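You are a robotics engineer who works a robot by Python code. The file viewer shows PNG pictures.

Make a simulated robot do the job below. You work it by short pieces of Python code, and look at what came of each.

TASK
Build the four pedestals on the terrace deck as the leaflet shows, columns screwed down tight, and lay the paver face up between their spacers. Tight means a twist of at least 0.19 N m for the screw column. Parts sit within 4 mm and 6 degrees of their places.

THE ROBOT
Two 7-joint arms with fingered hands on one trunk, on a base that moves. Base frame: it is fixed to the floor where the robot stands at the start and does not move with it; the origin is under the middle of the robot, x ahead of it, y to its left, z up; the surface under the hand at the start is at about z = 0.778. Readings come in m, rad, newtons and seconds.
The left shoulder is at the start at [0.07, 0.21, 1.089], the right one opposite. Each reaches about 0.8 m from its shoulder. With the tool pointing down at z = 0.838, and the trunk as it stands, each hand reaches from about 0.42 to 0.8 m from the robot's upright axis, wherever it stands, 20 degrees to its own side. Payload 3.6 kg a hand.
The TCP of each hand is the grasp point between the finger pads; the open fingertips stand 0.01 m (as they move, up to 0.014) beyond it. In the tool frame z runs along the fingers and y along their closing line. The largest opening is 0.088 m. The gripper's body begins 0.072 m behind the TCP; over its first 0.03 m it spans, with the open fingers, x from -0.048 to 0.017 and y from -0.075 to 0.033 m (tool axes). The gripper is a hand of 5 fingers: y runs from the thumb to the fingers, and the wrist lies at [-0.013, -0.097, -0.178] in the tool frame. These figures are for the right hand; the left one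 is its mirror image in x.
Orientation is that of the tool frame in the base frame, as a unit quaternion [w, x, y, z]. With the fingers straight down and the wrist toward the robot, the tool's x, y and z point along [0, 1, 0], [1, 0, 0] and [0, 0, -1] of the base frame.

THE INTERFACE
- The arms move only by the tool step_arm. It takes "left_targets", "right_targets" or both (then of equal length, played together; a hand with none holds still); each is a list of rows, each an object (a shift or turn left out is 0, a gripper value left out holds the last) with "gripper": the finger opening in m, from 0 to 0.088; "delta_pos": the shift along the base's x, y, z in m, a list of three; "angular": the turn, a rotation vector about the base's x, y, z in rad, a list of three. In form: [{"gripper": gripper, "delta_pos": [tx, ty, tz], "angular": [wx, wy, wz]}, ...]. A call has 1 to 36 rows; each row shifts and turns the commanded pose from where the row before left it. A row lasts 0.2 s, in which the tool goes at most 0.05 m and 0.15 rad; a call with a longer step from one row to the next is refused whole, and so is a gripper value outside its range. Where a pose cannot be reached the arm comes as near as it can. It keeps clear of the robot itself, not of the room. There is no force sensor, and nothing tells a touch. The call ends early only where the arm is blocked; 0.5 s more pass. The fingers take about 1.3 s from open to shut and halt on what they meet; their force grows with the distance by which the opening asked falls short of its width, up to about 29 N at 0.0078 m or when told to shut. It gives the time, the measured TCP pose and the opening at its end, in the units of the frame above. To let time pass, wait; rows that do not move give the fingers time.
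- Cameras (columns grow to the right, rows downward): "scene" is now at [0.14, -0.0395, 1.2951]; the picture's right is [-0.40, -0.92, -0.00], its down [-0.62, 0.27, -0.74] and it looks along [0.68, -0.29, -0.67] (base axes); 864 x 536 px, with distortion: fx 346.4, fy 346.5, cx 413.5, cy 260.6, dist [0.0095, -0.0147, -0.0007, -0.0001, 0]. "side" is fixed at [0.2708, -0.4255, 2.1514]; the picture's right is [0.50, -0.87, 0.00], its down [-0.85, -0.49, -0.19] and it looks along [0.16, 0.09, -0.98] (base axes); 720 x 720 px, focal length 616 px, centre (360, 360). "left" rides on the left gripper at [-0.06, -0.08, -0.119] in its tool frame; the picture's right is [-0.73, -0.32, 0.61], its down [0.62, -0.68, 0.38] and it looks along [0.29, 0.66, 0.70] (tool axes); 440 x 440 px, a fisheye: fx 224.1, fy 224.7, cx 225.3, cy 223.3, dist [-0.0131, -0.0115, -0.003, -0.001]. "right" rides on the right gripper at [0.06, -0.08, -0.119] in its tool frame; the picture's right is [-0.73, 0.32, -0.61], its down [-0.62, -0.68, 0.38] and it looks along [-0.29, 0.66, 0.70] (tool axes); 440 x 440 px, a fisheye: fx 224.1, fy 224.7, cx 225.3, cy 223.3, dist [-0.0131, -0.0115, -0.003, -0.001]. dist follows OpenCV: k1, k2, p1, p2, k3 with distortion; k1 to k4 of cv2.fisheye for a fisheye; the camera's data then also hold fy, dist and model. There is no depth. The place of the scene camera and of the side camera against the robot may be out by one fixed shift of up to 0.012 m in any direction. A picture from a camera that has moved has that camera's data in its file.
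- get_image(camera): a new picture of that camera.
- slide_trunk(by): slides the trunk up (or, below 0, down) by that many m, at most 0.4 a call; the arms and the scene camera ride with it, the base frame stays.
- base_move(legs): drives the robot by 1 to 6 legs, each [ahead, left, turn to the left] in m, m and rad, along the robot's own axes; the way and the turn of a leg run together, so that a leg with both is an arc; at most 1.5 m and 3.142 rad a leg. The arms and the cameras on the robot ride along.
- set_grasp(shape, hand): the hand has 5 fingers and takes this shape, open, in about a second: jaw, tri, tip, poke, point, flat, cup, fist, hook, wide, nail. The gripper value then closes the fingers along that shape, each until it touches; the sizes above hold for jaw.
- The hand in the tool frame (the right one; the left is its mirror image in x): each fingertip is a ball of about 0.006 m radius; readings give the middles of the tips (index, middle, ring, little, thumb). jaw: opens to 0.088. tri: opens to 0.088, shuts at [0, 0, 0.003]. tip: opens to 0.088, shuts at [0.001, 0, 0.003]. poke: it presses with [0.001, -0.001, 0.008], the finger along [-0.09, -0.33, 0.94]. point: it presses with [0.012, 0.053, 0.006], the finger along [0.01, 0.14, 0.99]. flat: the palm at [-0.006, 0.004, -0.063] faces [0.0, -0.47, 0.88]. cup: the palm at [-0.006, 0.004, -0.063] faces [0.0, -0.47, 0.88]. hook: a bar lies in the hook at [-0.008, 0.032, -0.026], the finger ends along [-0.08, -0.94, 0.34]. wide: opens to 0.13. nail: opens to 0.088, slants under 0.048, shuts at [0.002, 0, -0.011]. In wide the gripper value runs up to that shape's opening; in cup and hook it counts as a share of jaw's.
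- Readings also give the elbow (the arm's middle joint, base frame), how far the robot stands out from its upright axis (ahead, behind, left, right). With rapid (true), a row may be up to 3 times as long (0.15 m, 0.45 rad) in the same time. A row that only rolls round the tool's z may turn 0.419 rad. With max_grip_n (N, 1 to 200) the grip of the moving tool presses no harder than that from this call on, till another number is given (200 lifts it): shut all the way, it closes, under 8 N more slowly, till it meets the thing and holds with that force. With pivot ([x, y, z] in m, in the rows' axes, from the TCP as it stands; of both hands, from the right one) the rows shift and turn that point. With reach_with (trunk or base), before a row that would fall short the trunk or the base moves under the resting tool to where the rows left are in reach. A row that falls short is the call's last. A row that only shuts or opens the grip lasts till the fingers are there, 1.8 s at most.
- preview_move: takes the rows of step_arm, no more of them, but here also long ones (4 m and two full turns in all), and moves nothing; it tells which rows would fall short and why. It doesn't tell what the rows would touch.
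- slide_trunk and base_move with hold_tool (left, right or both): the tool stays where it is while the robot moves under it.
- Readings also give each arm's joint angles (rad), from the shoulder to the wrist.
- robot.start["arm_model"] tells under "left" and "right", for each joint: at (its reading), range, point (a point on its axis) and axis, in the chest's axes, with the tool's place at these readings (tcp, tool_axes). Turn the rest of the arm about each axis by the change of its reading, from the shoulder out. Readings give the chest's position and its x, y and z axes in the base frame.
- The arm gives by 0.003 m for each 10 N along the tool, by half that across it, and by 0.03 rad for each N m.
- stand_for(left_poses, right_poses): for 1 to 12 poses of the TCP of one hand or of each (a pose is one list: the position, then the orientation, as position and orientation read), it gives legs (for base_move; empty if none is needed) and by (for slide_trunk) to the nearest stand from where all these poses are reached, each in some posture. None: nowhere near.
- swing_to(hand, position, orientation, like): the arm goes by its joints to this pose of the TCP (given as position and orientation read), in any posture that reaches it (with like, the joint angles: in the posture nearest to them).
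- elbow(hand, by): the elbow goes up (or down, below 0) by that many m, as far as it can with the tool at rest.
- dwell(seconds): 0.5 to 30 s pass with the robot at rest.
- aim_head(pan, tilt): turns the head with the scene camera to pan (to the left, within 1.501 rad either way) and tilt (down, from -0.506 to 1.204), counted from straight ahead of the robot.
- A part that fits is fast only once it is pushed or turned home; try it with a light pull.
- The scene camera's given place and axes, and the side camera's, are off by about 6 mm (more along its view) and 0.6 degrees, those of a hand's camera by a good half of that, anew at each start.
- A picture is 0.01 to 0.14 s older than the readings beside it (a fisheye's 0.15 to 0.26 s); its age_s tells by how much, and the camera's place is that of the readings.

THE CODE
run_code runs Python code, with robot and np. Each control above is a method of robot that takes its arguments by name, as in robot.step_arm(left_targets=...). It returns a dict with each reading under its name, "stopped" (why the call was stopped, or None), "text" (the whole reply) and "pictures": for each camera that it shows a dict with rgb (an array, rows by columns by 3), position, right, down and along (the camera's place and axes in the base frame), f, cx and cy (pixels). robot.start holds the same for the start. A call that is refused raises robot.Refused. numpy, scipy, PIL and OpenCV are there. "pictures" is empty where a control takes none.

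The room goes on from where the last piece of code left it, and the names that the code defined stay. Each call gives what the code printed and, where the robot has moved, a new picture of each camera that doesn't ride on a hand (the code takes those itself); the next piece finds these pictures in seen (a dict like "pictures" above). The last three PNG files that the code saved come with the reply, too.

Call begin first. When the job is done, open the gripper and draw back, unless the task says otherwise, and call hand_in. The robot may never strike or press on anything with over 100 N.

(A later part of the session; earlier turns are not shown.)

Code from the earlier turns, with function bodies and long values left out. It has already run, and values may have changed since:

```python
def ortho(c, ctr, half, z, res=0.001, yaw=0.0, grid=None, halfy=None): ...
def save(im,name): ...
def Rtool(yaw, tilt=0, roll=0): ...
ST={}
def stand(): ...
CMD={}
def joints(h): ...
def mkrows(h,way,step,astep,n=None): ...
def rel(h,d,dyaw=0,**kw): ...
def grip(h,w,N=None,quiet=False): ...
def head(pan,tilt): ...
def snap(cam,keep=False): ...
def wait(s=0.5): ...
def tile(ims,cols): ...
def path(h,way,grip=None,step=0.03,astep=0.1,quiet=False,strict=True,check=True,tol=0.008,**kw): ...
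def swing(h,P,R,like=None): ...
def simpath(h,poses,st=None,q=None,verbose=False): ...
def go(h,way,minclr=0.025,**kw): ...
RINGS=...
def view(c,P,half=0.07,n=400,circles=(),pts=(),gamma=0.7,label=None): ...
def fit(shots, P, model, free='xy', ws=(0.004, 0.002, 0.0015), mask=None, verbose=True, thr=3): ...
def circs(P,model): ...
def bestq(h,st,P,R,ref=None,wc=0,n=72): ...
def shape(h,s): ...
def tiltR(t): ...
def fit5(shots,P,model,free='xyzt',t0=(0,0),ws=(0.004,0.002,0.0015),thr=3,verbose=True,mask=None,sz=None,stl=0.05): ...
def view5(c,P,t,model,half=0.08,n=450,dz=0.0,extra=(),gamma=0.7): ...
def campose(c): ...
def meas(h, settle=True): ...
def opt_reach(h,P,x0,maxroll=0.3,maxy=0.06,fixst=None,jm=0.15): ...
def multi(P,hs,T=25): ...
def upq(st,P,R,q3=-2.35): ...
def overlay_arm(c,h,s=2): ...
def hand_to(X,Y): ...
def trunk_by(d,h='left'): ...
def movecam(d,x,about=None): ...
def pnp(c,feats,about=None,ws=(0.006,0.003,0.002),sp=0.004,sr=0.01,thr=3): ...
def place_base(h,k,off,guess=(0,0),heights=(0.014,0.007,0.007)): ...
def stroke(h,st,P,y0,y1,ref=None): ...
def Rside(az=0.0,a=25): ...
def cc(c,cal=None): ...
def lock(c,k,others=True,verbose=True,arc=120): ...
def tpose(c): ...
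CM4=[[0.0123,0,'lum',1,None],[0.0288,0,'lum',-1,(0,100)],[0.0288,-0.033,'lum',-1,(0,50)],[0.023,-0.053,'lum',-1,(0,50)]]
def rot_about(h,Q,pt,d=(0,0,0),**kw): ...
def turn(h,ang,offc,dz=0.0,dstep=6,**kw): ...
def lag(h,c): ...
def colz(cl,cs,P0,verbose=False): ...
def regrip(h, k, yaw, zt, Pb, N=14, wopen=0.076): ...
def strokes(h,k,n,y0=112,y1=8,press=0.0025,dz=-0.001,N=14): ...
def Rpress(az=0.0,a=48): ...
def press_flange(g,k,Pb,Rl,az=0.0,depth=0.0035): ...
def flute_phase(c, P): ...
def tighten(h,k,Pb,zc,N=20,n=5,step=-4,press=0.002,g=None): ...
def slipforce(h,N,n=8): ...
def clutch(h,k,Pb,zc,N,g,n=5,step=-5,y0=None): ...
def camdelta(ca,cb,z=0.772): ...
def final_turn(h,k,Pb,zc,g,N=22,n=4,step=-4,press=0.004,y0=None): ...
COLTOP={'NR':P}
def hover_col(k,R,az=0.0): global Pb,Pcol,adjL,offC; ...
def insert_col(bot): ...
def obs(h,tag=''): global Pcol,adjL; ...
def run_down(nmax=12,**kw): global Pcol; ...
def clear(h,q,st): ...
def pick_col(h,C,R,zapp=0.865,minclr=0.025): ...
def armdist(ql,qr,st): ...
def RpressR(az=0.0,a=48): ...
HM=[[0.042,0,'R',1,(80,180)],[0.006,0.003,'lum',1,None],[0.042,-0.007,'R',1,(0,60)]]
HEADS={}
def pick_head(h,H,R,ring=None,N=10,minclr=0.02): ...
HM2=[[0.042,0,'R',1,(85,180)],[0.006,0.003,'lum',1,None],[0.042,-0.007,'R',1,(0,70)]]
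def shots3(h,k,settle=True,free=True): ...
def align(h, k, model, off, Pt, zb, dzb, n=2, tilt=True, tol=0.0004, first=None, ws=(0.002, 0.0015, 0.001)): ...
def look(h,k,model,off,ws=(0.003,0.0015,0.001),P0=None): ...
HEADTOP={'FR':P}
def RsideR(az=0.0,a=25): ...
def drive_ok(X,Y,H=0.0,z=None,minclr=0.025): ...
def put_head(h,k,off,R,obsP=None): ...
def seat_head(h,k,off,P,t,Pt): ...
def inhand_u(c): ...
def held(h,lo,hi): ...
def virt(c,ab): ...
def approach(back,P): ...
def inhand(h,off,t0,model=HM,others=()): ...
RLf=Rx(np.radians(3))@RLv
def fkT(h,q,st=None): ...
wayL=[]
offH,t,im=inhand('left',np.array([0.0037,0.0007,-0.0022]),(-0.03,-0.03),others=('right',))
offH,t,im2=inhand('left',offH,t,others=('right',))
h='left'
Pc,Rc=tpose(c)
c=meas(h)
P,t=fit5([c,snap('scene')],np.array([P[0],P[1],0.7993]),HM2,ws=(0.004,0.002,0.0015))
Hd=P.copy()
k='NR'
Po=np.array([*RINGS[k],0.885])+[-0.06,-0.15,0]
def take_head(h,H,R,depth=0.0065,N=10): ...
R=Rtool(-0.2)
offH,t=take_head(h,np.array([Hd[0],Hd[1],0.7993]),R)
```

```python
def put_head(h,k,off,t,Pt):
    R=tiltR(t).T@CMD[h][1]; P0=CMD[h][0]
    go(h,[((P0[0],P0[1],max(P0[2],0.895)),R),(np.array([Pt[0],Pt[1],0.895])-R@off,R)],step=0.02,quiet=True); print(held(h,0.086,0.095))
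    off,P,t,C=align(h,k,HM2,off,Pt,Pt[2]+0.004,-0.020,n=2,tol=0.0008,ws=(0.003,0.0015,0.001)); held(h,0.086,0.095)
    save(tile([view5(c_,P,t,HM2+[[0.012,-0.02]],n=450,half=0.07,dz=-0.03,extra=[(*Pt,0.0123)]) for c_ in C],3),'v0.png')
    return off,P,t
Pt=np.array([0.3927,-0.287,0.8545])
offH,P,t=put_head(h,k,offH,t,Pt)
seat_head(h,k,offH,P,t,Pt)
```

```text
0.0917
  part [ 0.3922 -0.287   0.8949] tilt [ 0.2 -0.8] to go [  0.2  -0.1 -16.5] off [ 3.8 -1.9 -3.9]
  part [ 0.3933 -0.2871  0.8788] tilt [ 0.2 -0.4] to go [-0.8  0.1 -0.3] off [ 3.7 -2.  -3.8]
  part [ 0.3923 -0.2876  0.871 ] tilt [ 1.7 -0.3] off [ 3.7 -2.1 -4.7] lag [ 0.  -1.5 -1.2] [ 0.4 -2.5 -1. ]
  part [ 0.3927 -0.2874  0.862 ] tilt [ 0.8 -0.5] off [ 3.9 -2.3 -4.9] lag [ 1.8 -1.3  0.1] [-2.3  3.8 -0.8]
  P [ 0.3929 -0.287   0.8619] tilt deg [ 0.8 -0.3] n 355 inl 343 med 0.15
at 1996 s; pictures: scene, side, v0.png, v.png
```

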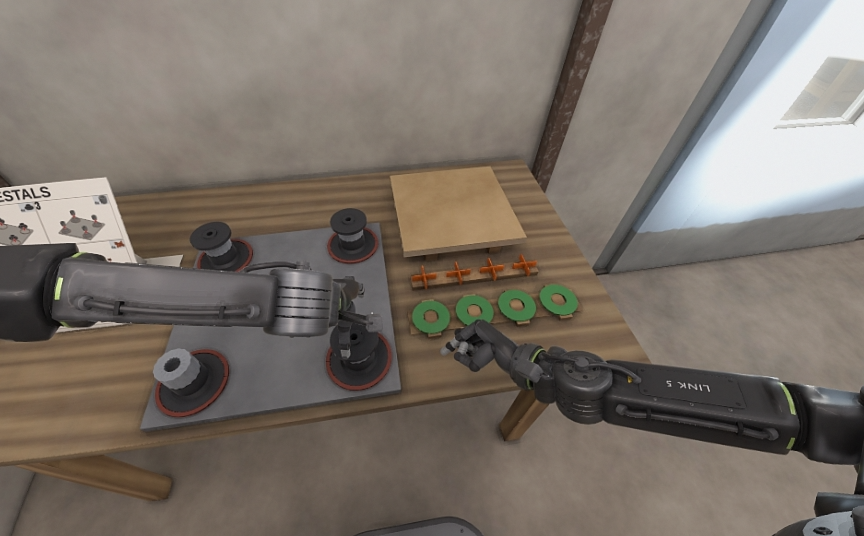

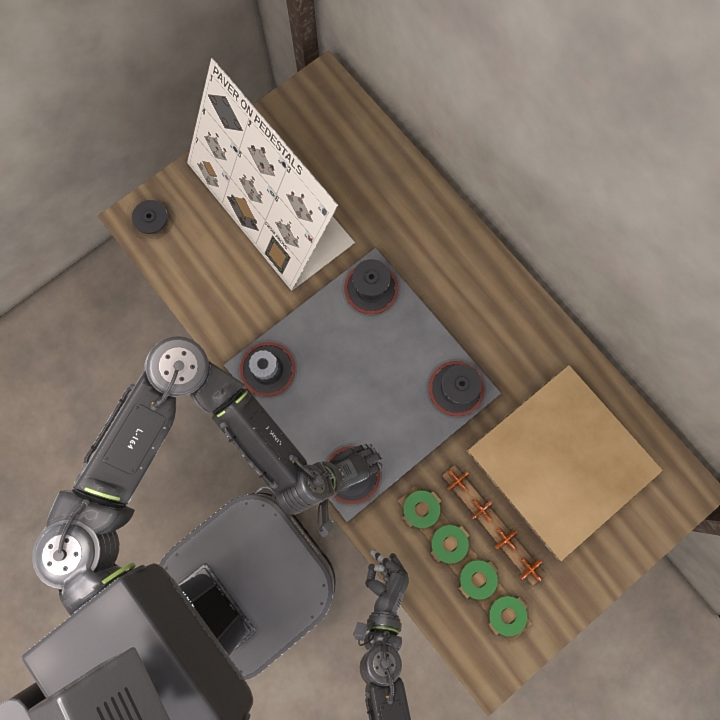

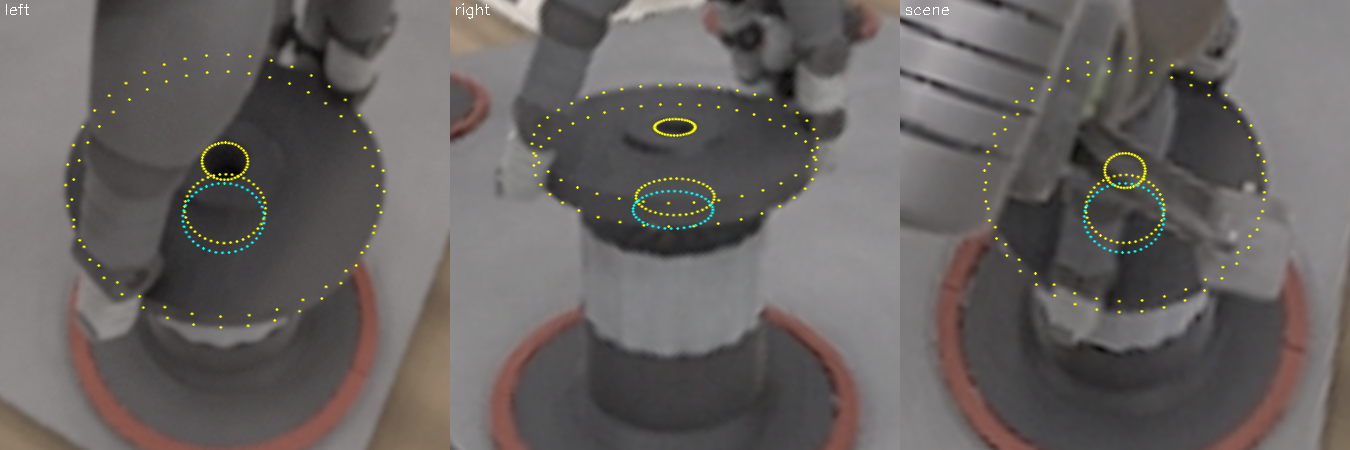

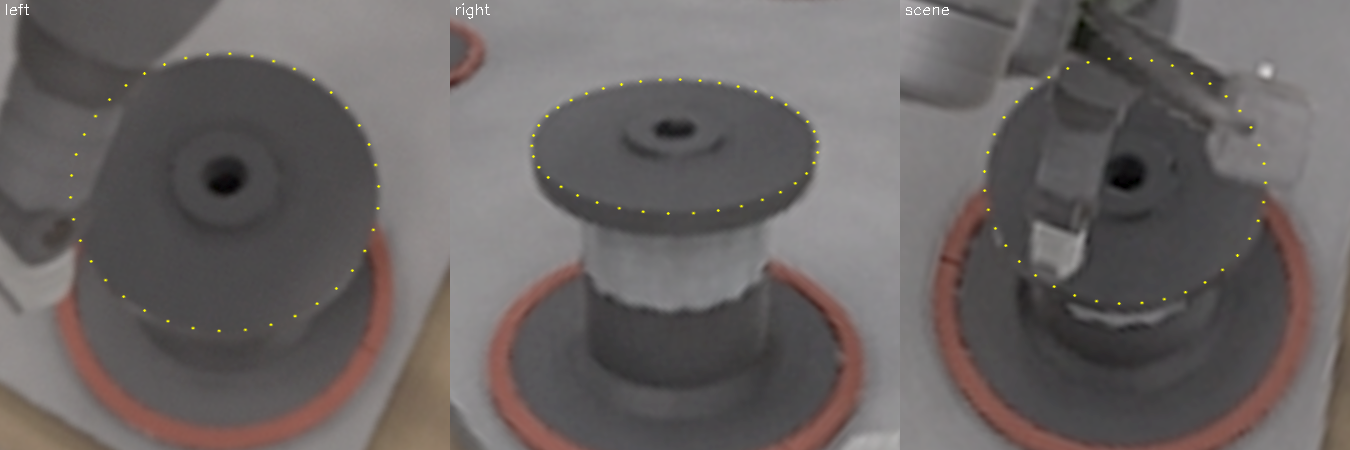

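```python
go(h,[((0.41,-0.22,0.96),R)]); go('right',[((0.35,-0.50,0.97),RsideR(-0.1,30))])
drive_ok(-0.07,0.12,0.0); k='NL'; st=stand()
Po=np.array([*RINGS[k],0.885])+[-0.06,-0.15,0]; go('right',[(Po+[0,0,0.07],RsideR(-0.1,30)),(Po,RsideR(-0.1,30))])
R=Rtool(-0.25); H=HEADS['H3']
way=[((H[0],H[1],0.93),R),((H[0],H[1],0.775),R),((0.44,0.40,0.80),R),((0.44,0.16,0.80),R),((0.42,0.12,0.895),R),((0.392,0.018,0.895),R),((0.392,0.018,0.857),R)]
print(simpath(h,mkrows(h,way,.04,.1)[1]))
C=[lock(snap(c_),k,verbose=False) for c_ in ('right','scene')]; Pt,_=fit5(C,COLTOP[k],CM4[:3],'xyz',ws=(0.002,0.0015,0.001))
offH,t=take_head(h,H,R)
```

```text
L [ 0.4085 -0.222   0.9599] ypr [-11.7  -0.3  -0. ] w 0.1046 err mm [-1.5 -2.  -0.1] mrad [-1 -4 -4] q [ 1.67  0.8  -1.95  2.21  0.77 -1.12  1.46] clr [0.375 0.192 0.21 ]
R [ 0.351  -0.4994  0.9706] ypr [-5.6  0.3 60. ] w 0.0 err mm [1.  0.6 0.6] mrad [1 5 3] q [ 0.71  1.46 -1.31  2.29 -0.19 -0.14  2.58] clr [0.685 0.299 0.176]
drive clearance [0.181 0.136 0.176]
stand [-0.071   0.1119  0.0059  1.2092] odo [-0.0269, 0.1339, -0.37]
R [ 0.3328 -0.1319  0.8854] ypr [-5.9 -0.  60. ] w 0.0 err mm [-0.6 -0.6  0.4] mrad [ 1  0 -3] q [ 1.78  1.52 -2.58  2.06  0.97  0.29  1.37] clr [0.349 0.081 0.092]
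(array([0.0671, 0.0929, 0.0243]), np.float64(0.03662715309191267), array([ 1.3148,  0.139 , -1.7614,  1.73  ,  0.6242, -1.3198,  1.5299]))
  P [0.3925 0.018  0.8542] tilt deg [0. 0.] n 263 inl 257 med 0.11
  P [0.3972 0.4916 0.7813] n 131 inl 123 med px 0.18 
  P [0.3978 0.4894 0.7812] n 114 inl 105 med px 0.2 
  P [0.3977 0.4894 0.7813] n 114 inl 105 med px 0.2 
  P [0.3979 0.4903 0.7813] n 109 inl 75 med px 0.37 
  to go [-1.3  1.2 -0.6]
[[-0.0053, 0.0388, 0.0022], [0.0101, 0.0396, 0.0032], [0.0223, 0.0384, -0.0001], [0.0354, 0.0352, -0.0112], [-0.0004, -0.0504, 0.0003]] 0.0718
  in hand [ 5.9 -3.9 -4.9] tilt [-0.1 -3.6] [ 0.0388  0.0396  0.0384 -0.0504]
  in hand [ 5.6 -4.3 -4.8] tilt [ 0.1 -3.8] [ 0.038   0.0392  0.0382 -0.051 ]
  in hand [ 5.7 -4.4 -4.6] tilt [-0.4 -4.1] [ 0.0387  0.0396  0.0388 -0.0502]
at 2025 s; pictures: scene, side, v.png
```

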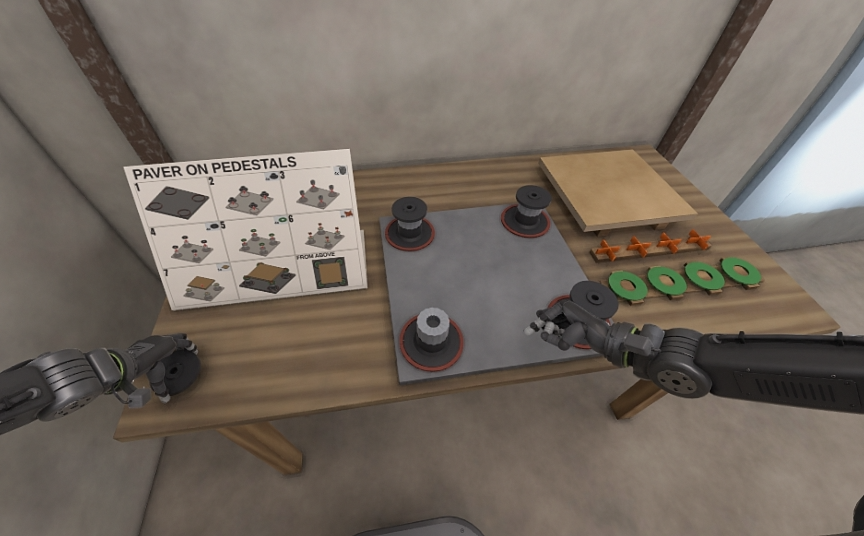

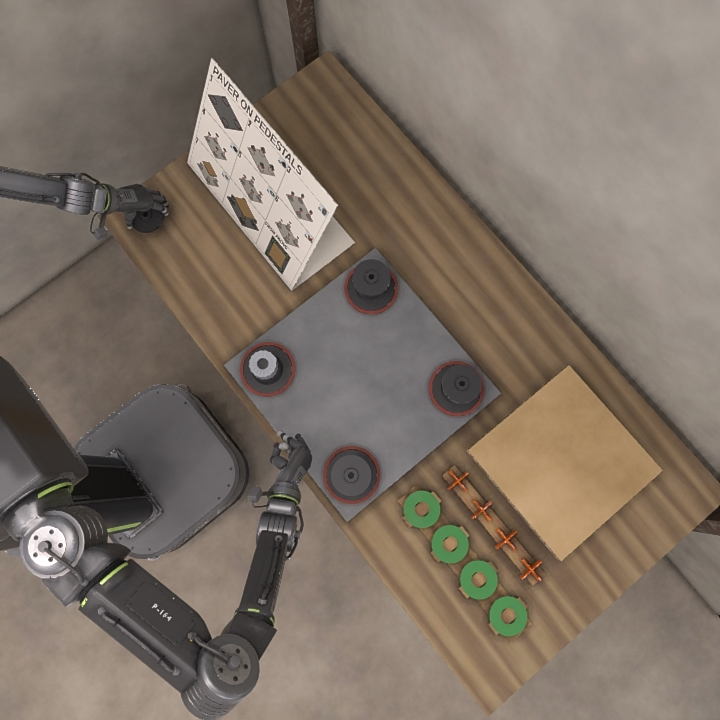

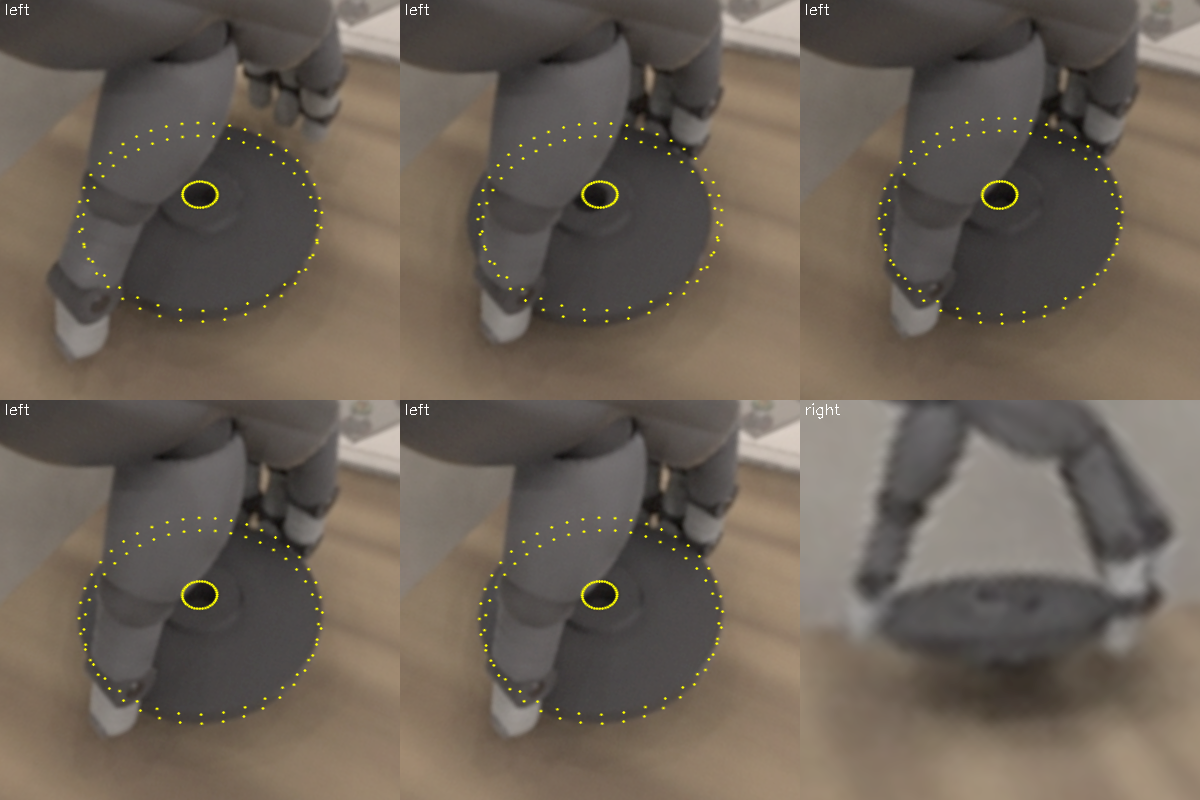

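```python
go(h,[((0.43,0.42,0.795),R),((0.43,0.17,0.795),R)],step=0.025); held(h,0.086,0.095); wait(); offH,t,im=inhand(h,offH,t,HM2)
assert offH[2]<-0.003 and np.hypot(*t)<0.12
offH,P,t=put_head(h,k,offH,t,Pt)
seat_head(h,k,offH,P,t,Pt)
```

```text
L [0.4301 0.1736 0.7941] ypr [-14.3   0.    0. ] w 0.0774 err mm [ 0.1  3.6 -0.9] mrad [0 0 1] q [ 1.15  0.56 -1.78  1.76  0.44 -1.01  1.37] clr [0.073 0.112 0.043]
  in hand [ 5.5 -4.3 -3.7] tilt [-0.1 -5. ] [ 0.0387  0.0381  0.0388 -0.05  ]
0.0892
  part [0.3931 0.0201 0.8973] tilt [-0.7  1.1] to go [ -0.2  -1.9 -19.1] off [ 6.1 -4.6 -4.6]
  part [0.3923 0.0174 0.879 ] tilt [-2.1 -0.1] to go [ 0.1  1.3 -0.8] off [ 6.1 -4.5 -4.5]
  part [0.3925 0.0185 0.878 ] tilt [-0.2  0.4] to go [ 0.1 -0.4  0.2] off [ 6.2 -4.4 -4.2]
  part [0.3927 0.0179 0.8704] tilt [ 0.6 -0. ] off [ 6.2 -4.3 -4.4] lag [1.1 0.3 0.6] [ 0.4 -0.2 -1.1]
  part [0.3922 0.0181 0.8619] tilt [ 0.5 -0.4] off [ 6.2 -4.3 -5.4] lag [-0.7  0.7  1. ] [ 0.1  0.1 -1.5]
  P [0.3922 0.0182 0.862 ] tilt deg [ 0.4 -0.7] n 318 inl 306 med 0.15
at 2044 s; pictures: scene, side, v0.png, v.png
```

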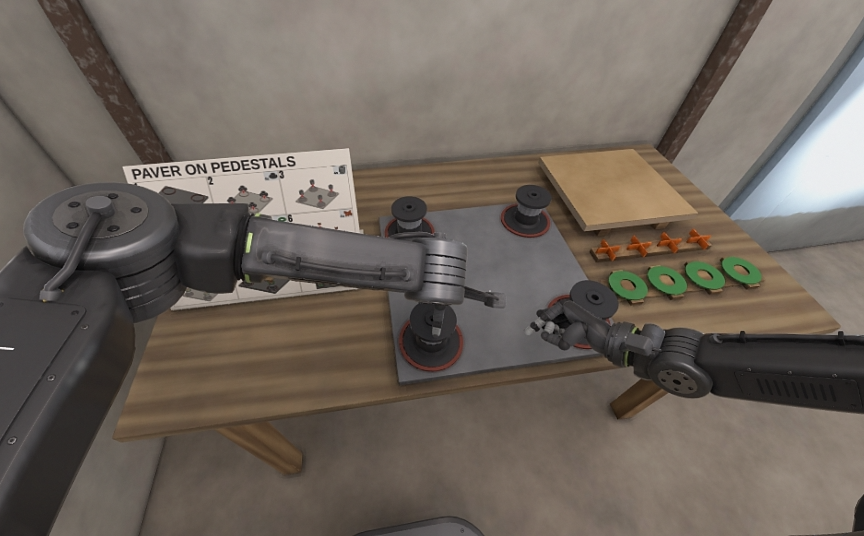

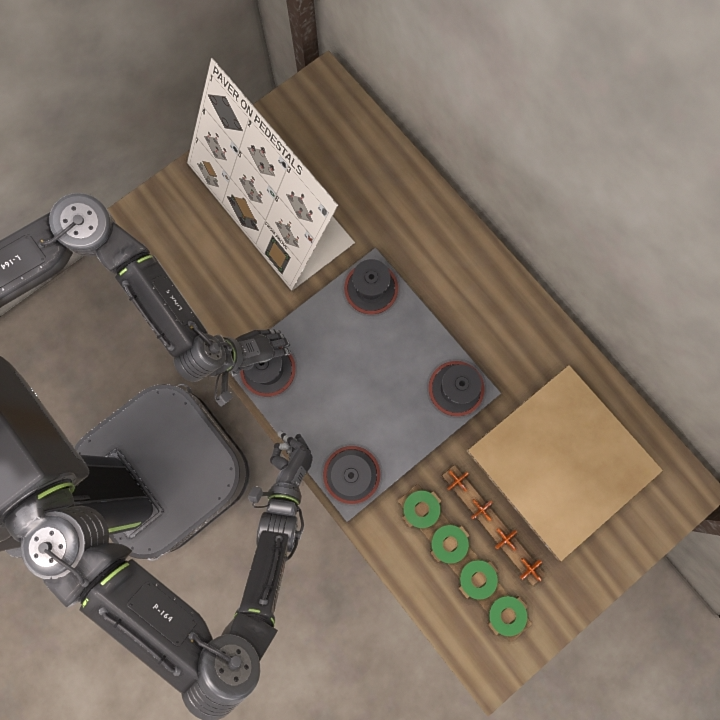

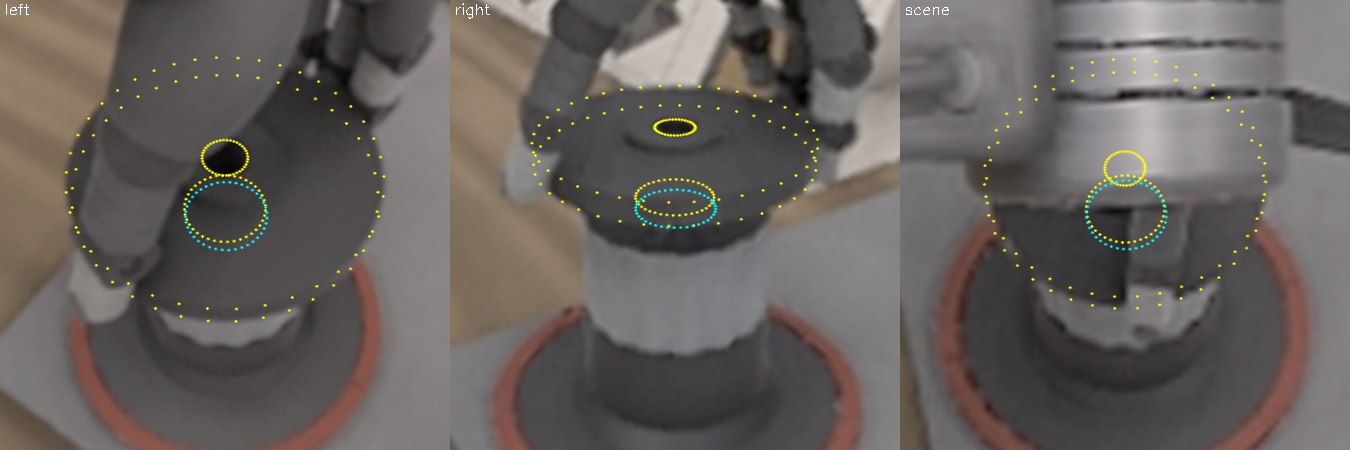

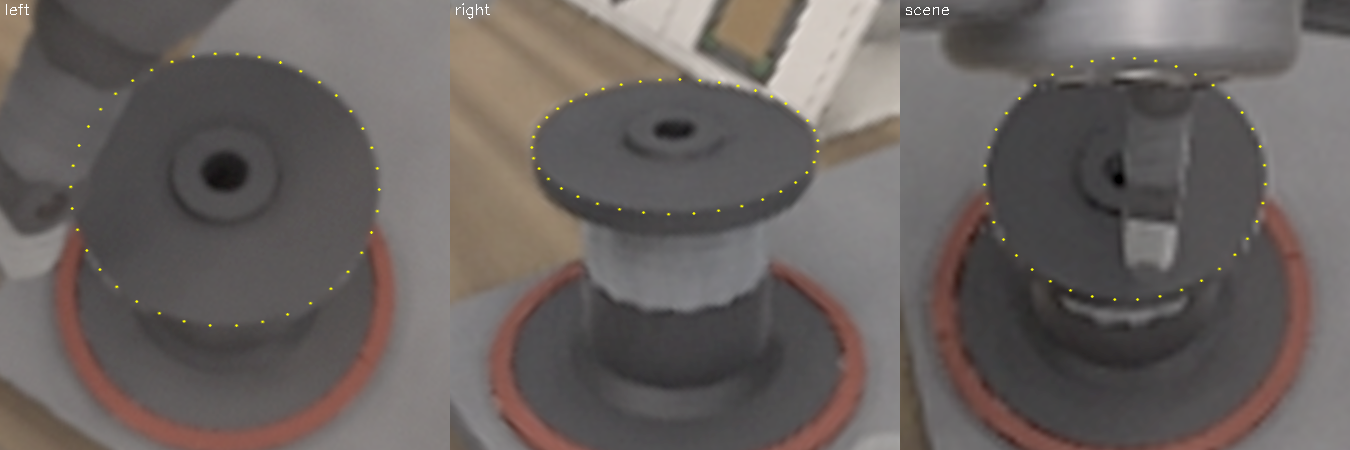

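```python
print({a:np.round(b,4) for a,b in HEADTOP.items()})
go('left',[((0.39,0.22,0.97),Rtool(-0.25))]); shape('left','poke')
go('right',[((0.36,-0.13,1.02),RsideR(-0.1,30))]); st=stand()
qt=bestq('right',st,(0.40,-0.10,1.02),Rtool(0.3)); print(qt,joints('right'))
swing('right',np.array([0.40,-0.10,1.02]),Rtool(0.3),like=qt)
shape('right','tri'); grip('right',0.088,5); print(ST['right_fingertips'])
drive_ok(-0.02,-0.36,0.0); head(-0.15,0.9)
go('right',[((0.47,-0.47,0.87),Rtool(0.6))]); c=lock(meas('right'),'NR'); cs=lock(snap('scene'),'NR')
save(tile([ortho(cc(c),(0.50,-0.49),0.12,0.777,0.0003,0,0),ortho(cc(cs),(0.50,-0.49),0.12,0.777,0.0003,0,0)],2),'v.png')
```

```text
{'FR': array([ 0.6978, -0.2866,  0.8611]), 'FL': array([0.6975, 0.0196, 0.8616]), 'NR': array([ 0.3929, -0.287 ,  0.8619]), 'NL': array([0.3922, 0.0182, 0.862 ])}
L [0.3896 0.2198 0.9701] ypr [-14.5   0.    0. ] w 0.1041 err mm [-0.4 -0.2  0.1] mrad [ 0  0 -4] q [ 1.76  0.8  -1.98  2.24  0.83 -1.09  1.43] clr [0.194 0.263 0.22 ]
left poke [[-0.0021, 0.0033, 0.004], [0.0069, -0.0013, -0.0383], [0.021, -0.0064, -0.0422], [0.0318, -0.0076, -0.0468], [-0.01, 0.0001, -0.0305]] 0.0001
R [ 0.3602 -0.1305  1.0193] ypr [-5.8 -0.3 60.1] w 0.0 err mm [ 0.2 -0.5 -0.7] mrad [ 2 -5 -1] q [ 1.08  1.65 -1.5   2.18 -0.51  0.16  3.03] clr [0.372 0.179 0.226]
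[ 1.4062  1.2183 -1.4219  2.2323  1.0714 -1.1263  0.8119] [ 1.075  1.653 -1.499  2.185 -0.511  0.164  3.032]
R [ 0.3998 -0.0992  1.0202] ypr [17.2 -0.1  0.1] w 0.0 err mm [-0.2  0.8  0.2] mrad [ 2 -1  1] q [ 1.43  1.22 -1.43  2.24  1.08 -1.13  0.82] clr [0.306 0.266 0.27 ]
right tri [[0.005, 0.0462, 0.0029], [-0.0079, 0.0477, 0.0043], [-0.0211, -0.0052, -0.0463], [-0.0306, -0.0068, -0.0524], [-0.0002, -0.0471, 0.002]] 0.0813
R [ 0.4001 -0.0992  1.0203] ypr [17.2 -0.2  0.2] w 0.087 err mm [0.1 0.8 0.3] mrad [ 4 -2  1] q [ 1.43  1.22 -1.43  2.24  1.08 -1.13  0.82] clr [0.305 0.266 0.27 ]
[[0.0075, 0.0459, 0.003], [-0.0082, 0.0495, 0.0036], [-0.0211, -0.0052, -0.0463], [-0.0306, -0.0068, -0.0524], [-0.0004, -0.0501, 0.0007]]
drive clearance [0.185 0.195 0.22 ]
stand [-0.021  -0.3561  0.0036  1.2031] odo [-0.1512, -0.3253, -0.367]
R [ 0.4716 -0.4698  0.8692] ypr [34.3  0.  -0.2] w 0.0866 err mm [ 1.6  0.2 -0.8] mrad [-3 -1 -2] q [ 1.18  0.87 -1.6   1.96  0.78 -0.84  0.74] clr [0.572 0.187 0.119]
  lock right [-0.1 -1.1  0.7  3.9 -1.7  0.3] [48, 24, 36, 36, 17]
  lock scene [-0.1  0.1  0.2  0.1 -0.1  0. ] [48, 24, 36, 36]
at 2061 s; pictures: scene, side, v.png
```

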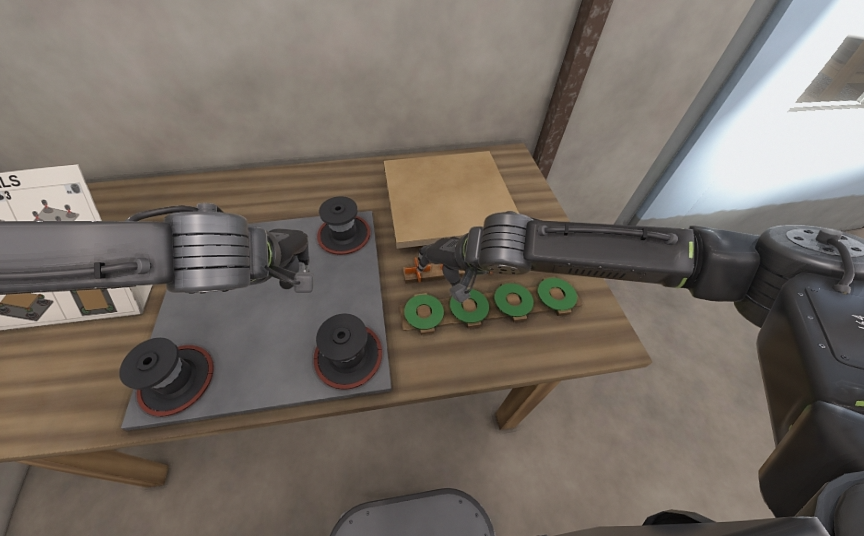

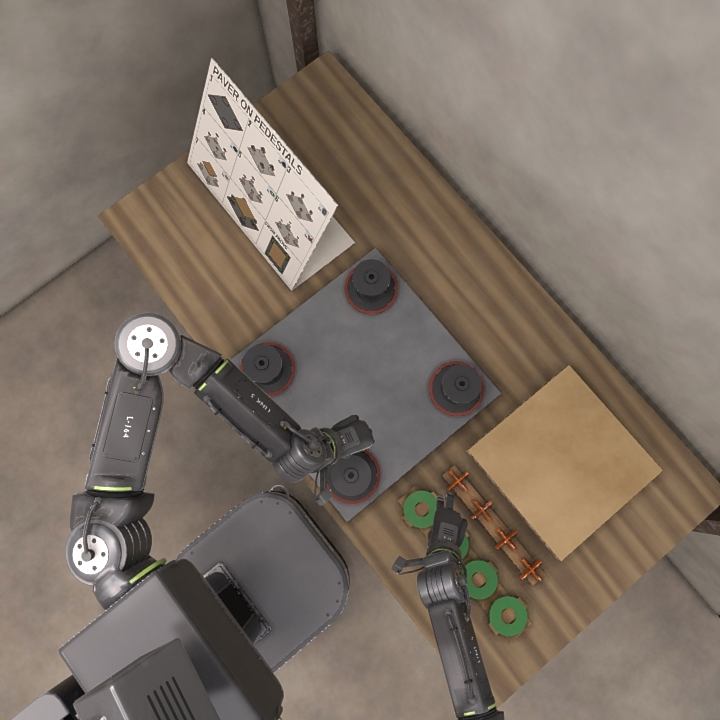

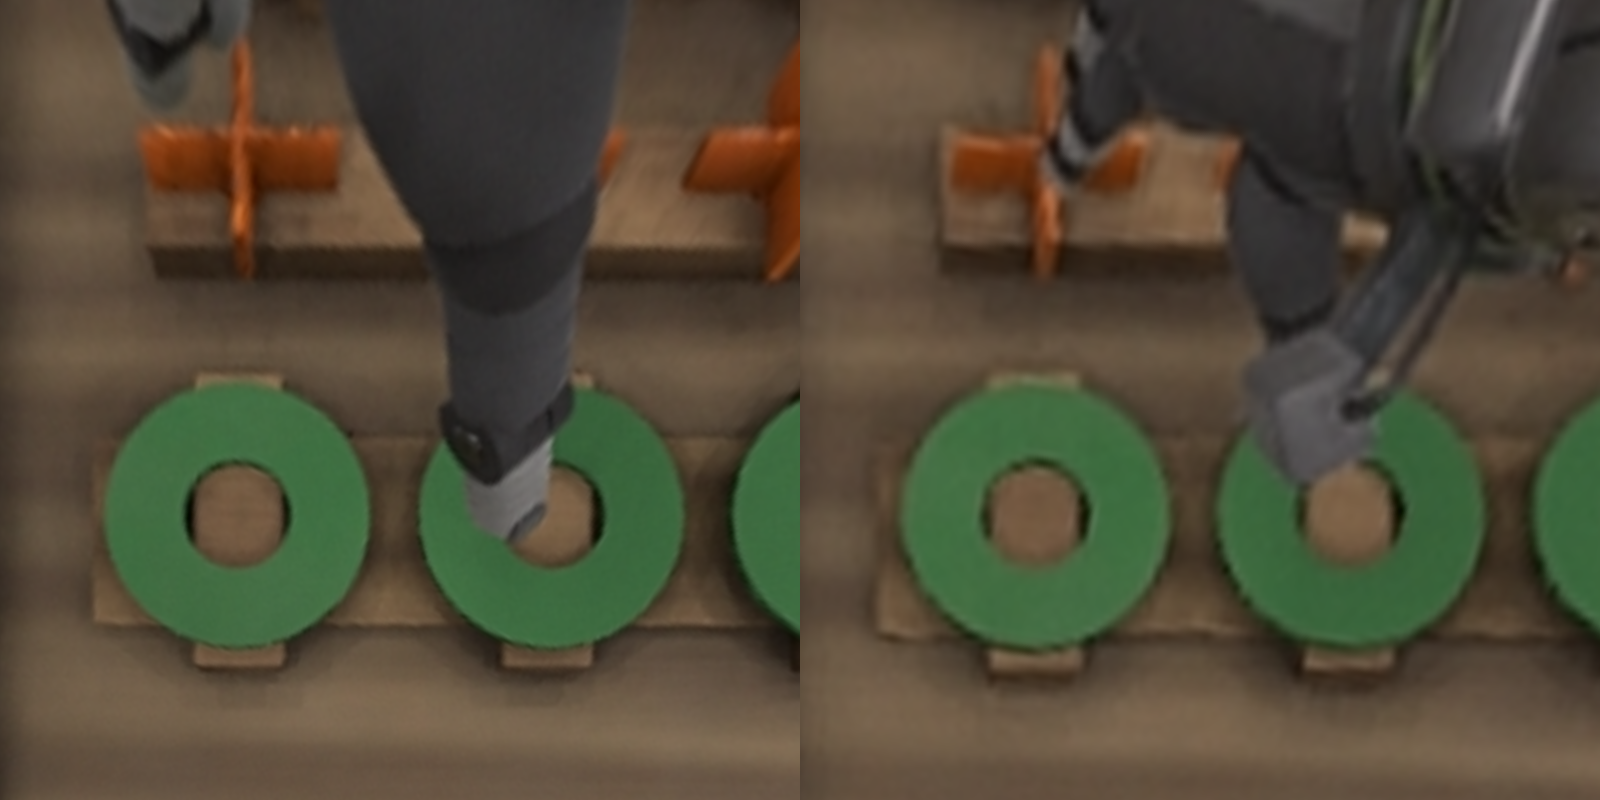

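```python
SHM=[[0.0397,0,'green',-1,(75,180)],[0.0158,0,'green',1,(0,105)],[0.0397,-0.002,'green',-1,(0,60)],[0.0158,-0.002,'green',1,(125,180)]]
SHIMS=[]
for y in (-0.4401,-0.534,-0.628,-0.722):
    P,_=fit([c,cs],(0.4656,y,0.777),SHM,'xy',ws=(0.004,0.002,0.0015)); SHIMS.append(P)
h='right'; k='NR'
go(h,[((0.47,-0.46,0.93),Rtool(0.7))]); drive_ok(-0.06,-0.32,0.0)
Po=np.array([*RINGS[k],0.885])+[-0.06,0.15,0]; go('left',[(Po+[0,0,0.07],Rside(0.1,45)),(Po,Rside(0.1,30))])
def reach_shim(S_,R,ofs=(-0.0015,-0.002,-0.0005)):
    # ofs: where the middle of the shim's top should lie in the tool
    o=R@np.array(ofs); grip(h,0.088,4,quiet=True)
    go(h,[((S_[0]-o[0],S_[1]-o[1],max(0.83,min(0.92,CMD[h][0][2]))),R),((S_[0]-o[0],S_[1]-o[1],0.83),R)],quiet=True); c=meas(h)
    P,_=fit([c],S_,SHM,'xy',ws=(0.004,0.002,0.0015))
    go(h,[((P[0]-o[0],P[1]-o[1],0.792),R)],step=0.012,quiet=True); c=meas(h)
    Q,_=fit([c],P,SHM,'xyz',ws=(0.003,0.0015)); Q[2]=0.777+np.clip(Q[2]-0.777,-0.002,0.002)*0.7; P,_=fit([c],Q,SHM,'xy',ws=(0.002,0.0015))
    go(h,[(P-o+[0,0,0.002],R)],step=0.005,quiet=True); c0=meas(h)
    P,_=fit([c0],P,SHM,'xy',ws=(0.002,0.0015)); e=P-o-campose(c0)[0]; print('  to go',np.round(e*1000,1),ST[h+'_fingertips'])
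    rel(h,np.clip(e,-0.003,0.003),quiet=True); wait(); c0=snap(h); Pc,Rc=campose(c0); Q,_=fit([c0],P,SHM,'xyz',ws=(0.002,0.0015)); print('  rel',np.round(Rc.T@(P-Pc)*1000,1),np.round(Rc.T@(Q-Pc)*1000,1))
    return P,c0
Rs=Rtool(np.radians(45),-0.038)
Ps,c0=reach_shim(SHIMS[0],Rs)
save(tile([view(c0,Ps,0.07,600,circs(Ps,SHM[:2])),view(snap('left'),Ps,0.07,600),view(snap('scene'),Ps,0.07,600)],3),'v.png')
```

```text
P [ 0.4657 -0.441   0.777 ] n 260 inl 257 med px 0.16 
  P [ 0.4656 -0.5356  0.777 ] n 219 inl 211 med px 0.14 
  P [ 0.4655 -0.6299  0.777 ] n 260 inl 260 med px 0.16 
  P [ 0.4659 -0.7248  0.777 ] n 155 inl 148 med px 0.1 
R [ 0.47   -0.4608  0.9299] ypr [40.2  0.2  0.3] w 0.0866 err mm [-0.  -0.8 -0.1] mrad [1 6 1] q [ 1.3   0.89 -1.56  2.01  1.   -0.9   0.57] clr [0.566 0.225 0.179]
drive clearance [0.379 0.195 0.179]
stand [-0.0614 -0.3203  0.0038  1.2013] odo [-0.1783, -0.2779, -0.368]
L [ 0.3344 -0.1364  0.8854] ypr [  5.7   0.  -60.1] w 0.0001 err mm [ 0.7 -0.2  0.4] mrad [-2  0 -1] q [-0.08  1.28 -0.64  2.12 -0.54 -0.02  2.68] clr [0.295 0.078 0.092]
  P [ 0.466  -0.4414  0.777 ] n 114 inl 110 med px 0.23 
  P [ 0.4653 -0.4423  0.7751] n 106 inl 98 med px 0.23 
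  P [ 0.4651 -0.4424  0.7757] n 105 inl 93 med px 0.23 
  P [ 0.4649 -0.4416  0.7757] n 93 inl 89 med px 0.25 
  to go [ 1.5  0.9 -2.7] [[0.0075, 0.0459, 0.003], [-0.0082, 0.0495, 0.0036], [-0.0211, -0.0052, -0.0463], [-0.0306, -0.0068, -0.0524], [-0.0004, -0.0501, 0.0007]]
  P [ 0.4649 -0.4407  0.7754] n 93 inl 85 med px 0.3 
  rel [-2.1 -3.3  0.2] [-1.3 -2.7  0.4]
at 2076 s; pictures: scene, side, v.png
```

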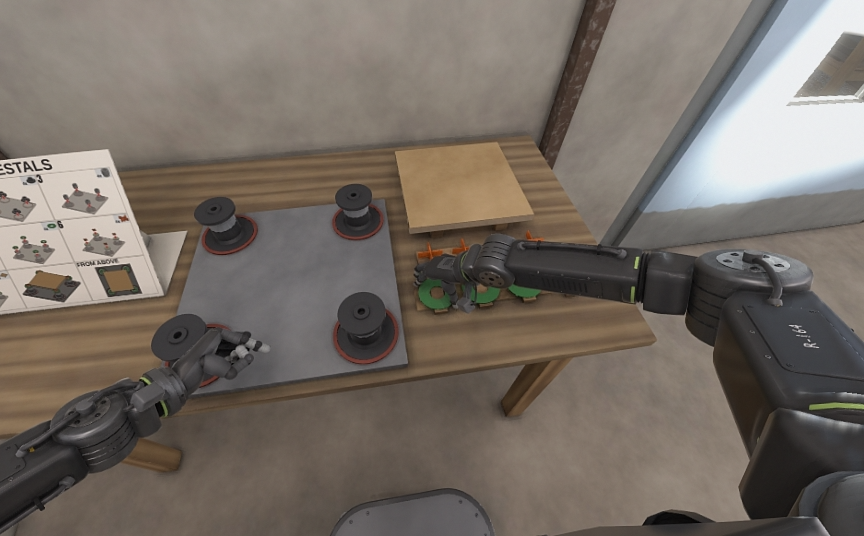

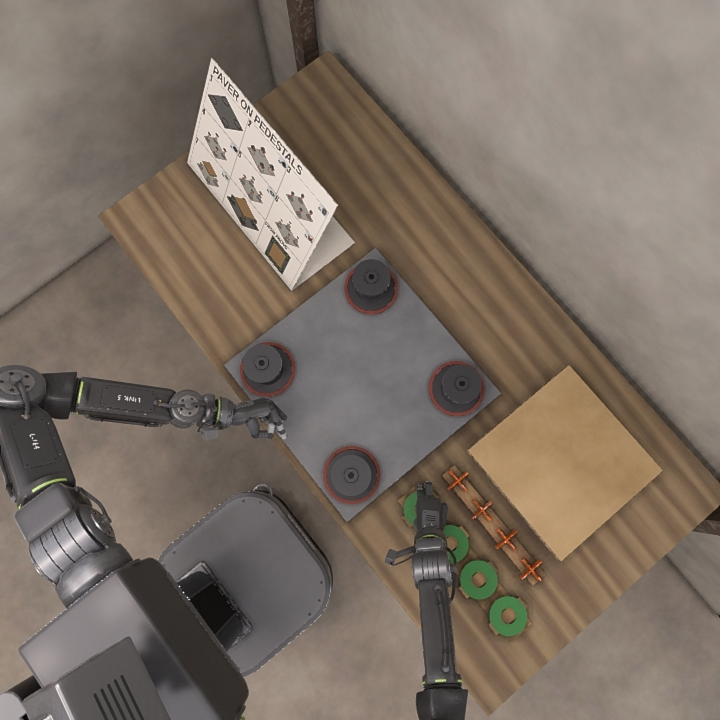

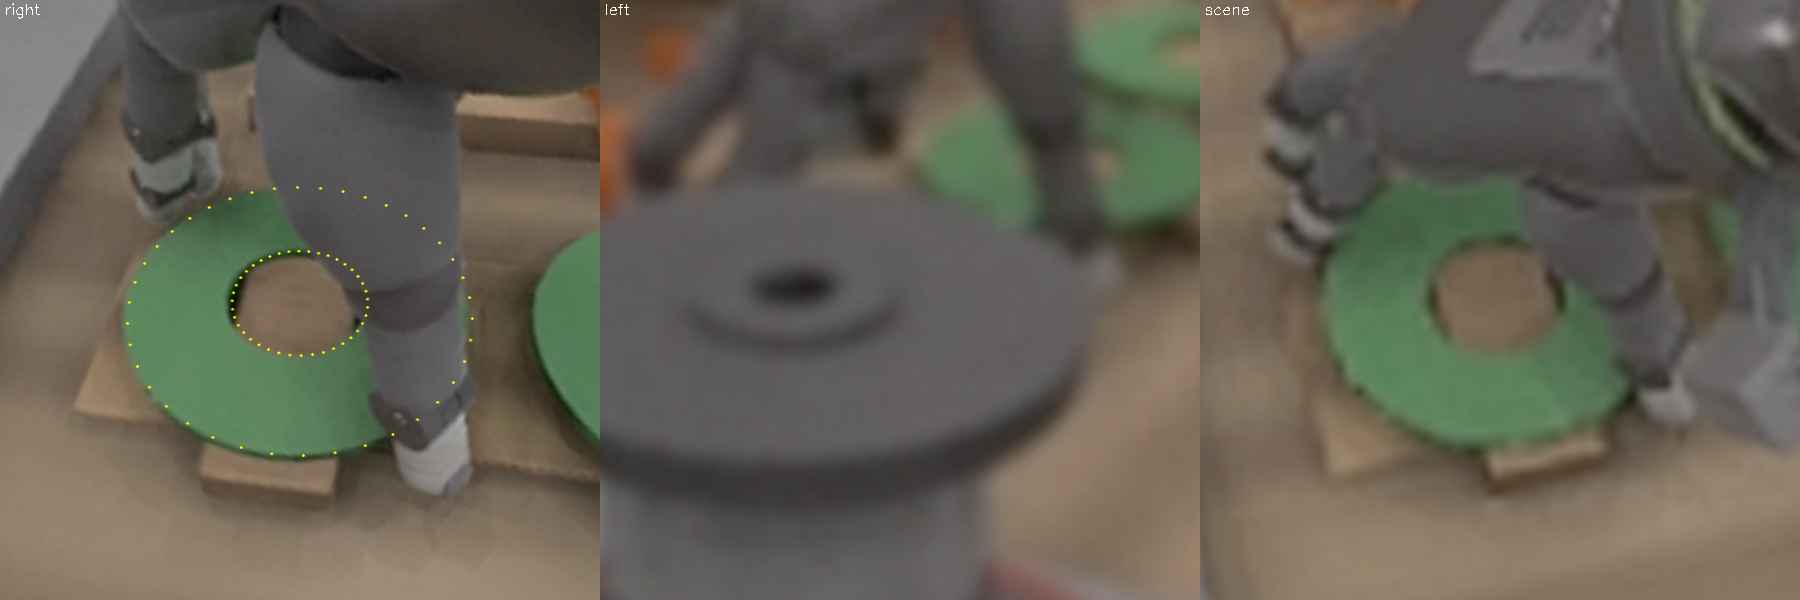

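```python
grip(h,0.0,4); wait(); c1=snap(h); print(ST[h+'_fingertips'])
rel(h,(0,0,0.012),step=0.006,quiet=True); wait(); ims=[view(c1,Ps,0.07,400,circs(Ps,SHM[:2]))]
offS=np.array([-0.0015,-0.003,0.0]); t=(0,0)
for i in range(4):
    offS,t,im=inhand(h,offS,t,SHM,others=('scene',)); ims.append(im)
    if i<3: P0=CMD[h][0]; path(h,[(P0+[0.01,0,0.015],None),(P0,None),(P0+[0,0.01,0.015],None),(P0,None)],quiet=True); wait(2.5)
ims.append(view(snap('scene'),Ps+[0,0,0.012],0.07,400)); save(tile(ims,3),'v.png')
```

```text
R [ 0.4655 -0.4389  0.7758] ypr [45.  -2.1 -0. ] w 0.0781 err mm [-0.7  0.2  0.8] mrad [ 0  0 -1] q [ 1.04  0.74 -1.63  1.56  0.98 -0.49  0.27] clr [0.529 0.127 0.026]
[[0.0061, 0.0444, 0.0039], [-0.0078, 0.0428, 0.003], [-0.0209, -0.0059, -0.0518], [-0.031, -0.0071, -0.0558], [0.0004, -0.0437, 0.0022]]
  in hand [-2.  -0.1  1.7] tilt [-0.8 -1.3] [ 0.0444  0.0428 -0.0054 -0.0436]
  in hand [-2.1 -0.1  1.5] tilt [-1.1 -1.6] [ 0.0444  0.0428 -0.0054 -0.0436]
  in hand [-1.8 -0.8  1. ] tilt [-1.6 -1.8] [ 0.0444  0.0428 -0.0054 -0.0436]
  in hand [-2.  -0.5  1.3] tilt [-1.4 -2. ] [ 0.0444  0.0428 -0.0054 -0.0436]
at 2091 s; pictures: scene, side, v.png
```

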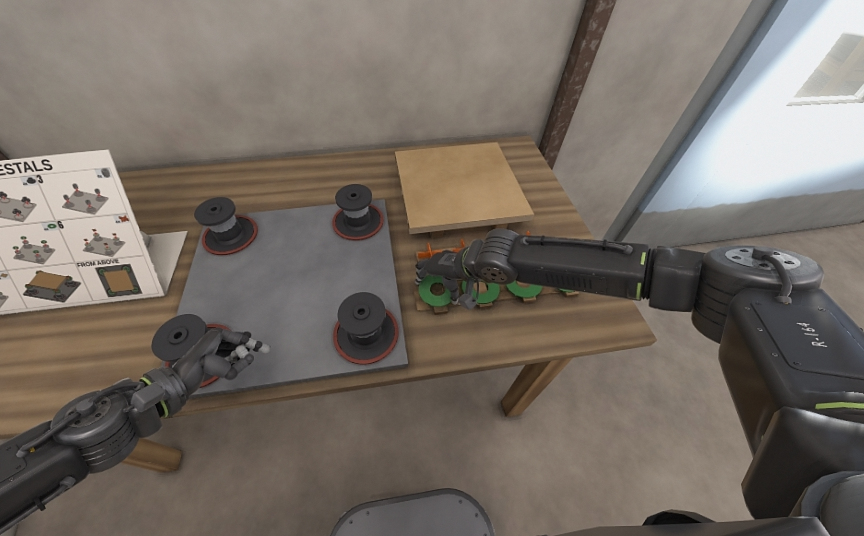

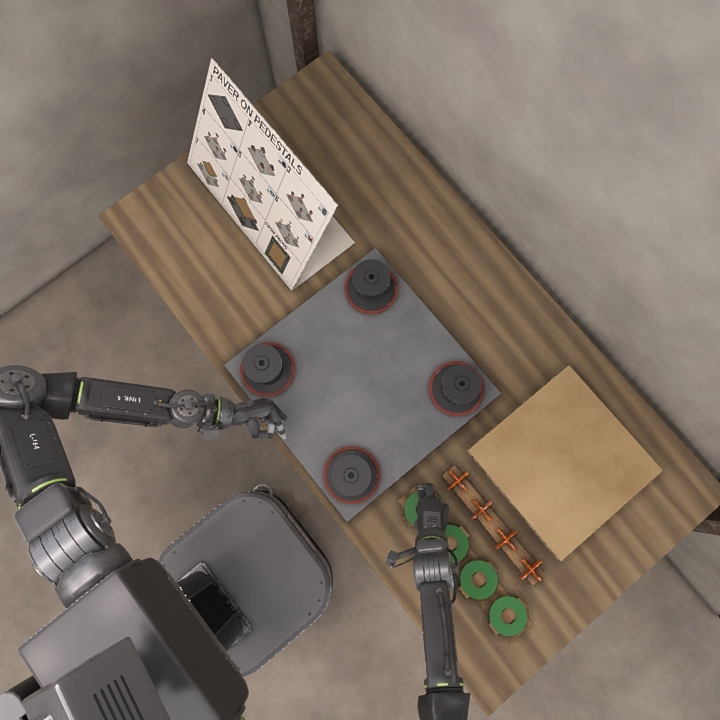

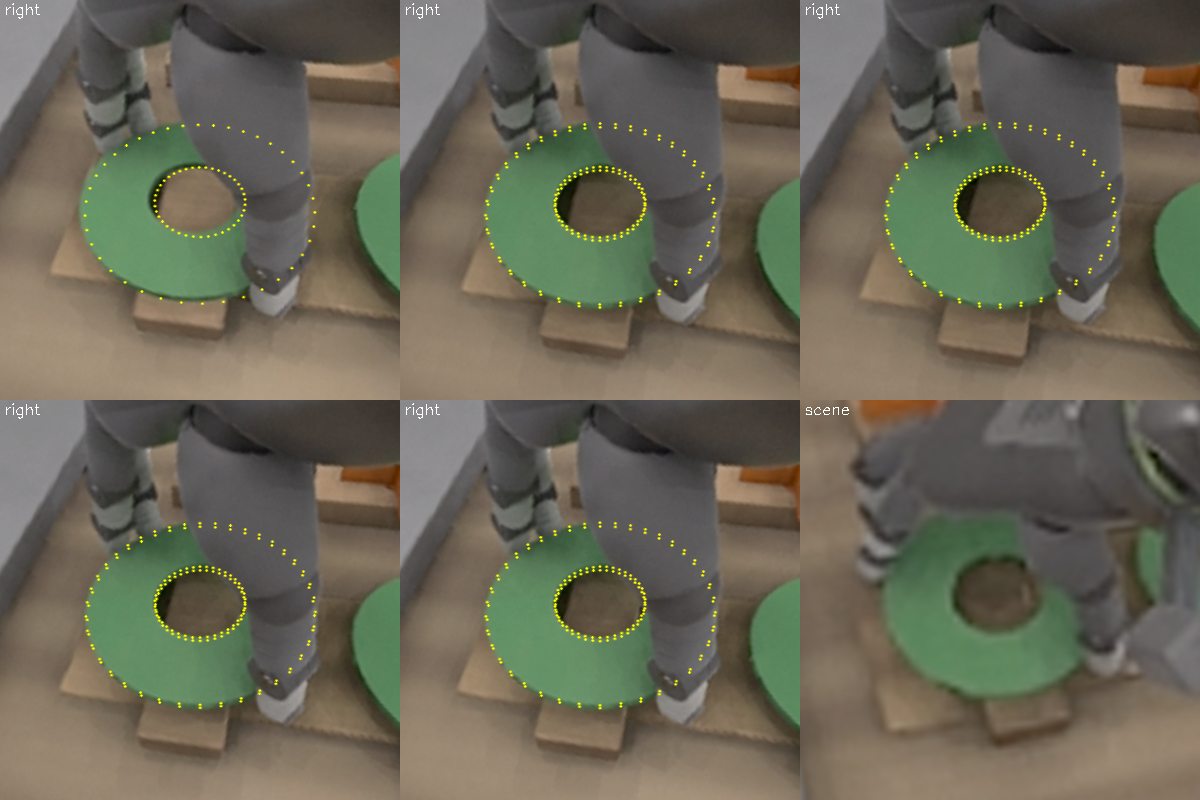

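```python
def over_head(h,k,off,t,Rw=None):
    Pt=HEADTOP[k].copy(); Pt[2]=0.8618
    R=tiltR(t).T@CMD[h][1] if Rw is None else Rw; P0=CMD[h][0]
    go(h,[((P0[0],P0[1],max(P0[2],0.90)),R),(np.array([Pt[0],Pt[1],0.90])-R@off,R)],step=0.02,quiet=True); held(h,0.083,0.091)
    C=shots3(h,k); Q,_=fit5(C,Pt,[[0.042,-0.007,'lum',1,(0,60)],[0.006,0.003,'lum',1,None]],'xy',ws=(0.002,0.0015,0.001)); print('  head now',np.round((Q-Pt)*1000,1))
    if np.hypot(*(Q-Pt)[:2])<0.0015: Pt[:2]=0.5*(Pt[:2]+Q[:2])
    off,P,t,C=align(h,k,SHM,off,Pt,Pt[2]+0.009,-0.002,n=3,tol=0.0005,ws=(0.003,0.0015,0.001)); held(h,0.083,0.091)
    save(tile([view5(c_,P,t,SHM[:2],n=450,half=0.06,dz=-0.01,extra=[(Pt[0],Pt[1],Pt[2]+0.003,0.0145)]) for c_ in C],3),'v0.png')
    return off,P,t,Pt
offS,P,t,Pt=over_head(h,k,offS,t)
```

```text
P [ 0.392  -0.2878  0.8618] tilt deg [0. 0.] n 122 inl 97 med 0.19
  head now [-0.8 -0.8  0. ]
  part [ 0.3941 -0.2876  0.9027] tilt [-1.3 -0.6] to go [ -1.6   0.3 -29.9] off [-1.9 -0.2  1.5]
  part [ 0.392  -0.2874  0.8717] tilt [-0.2 -0.3] to go [0.5 0.  1.1] off [-1.8 -0.8  0.7]
at 2097 s; pictures: scene, side, v0.png
```

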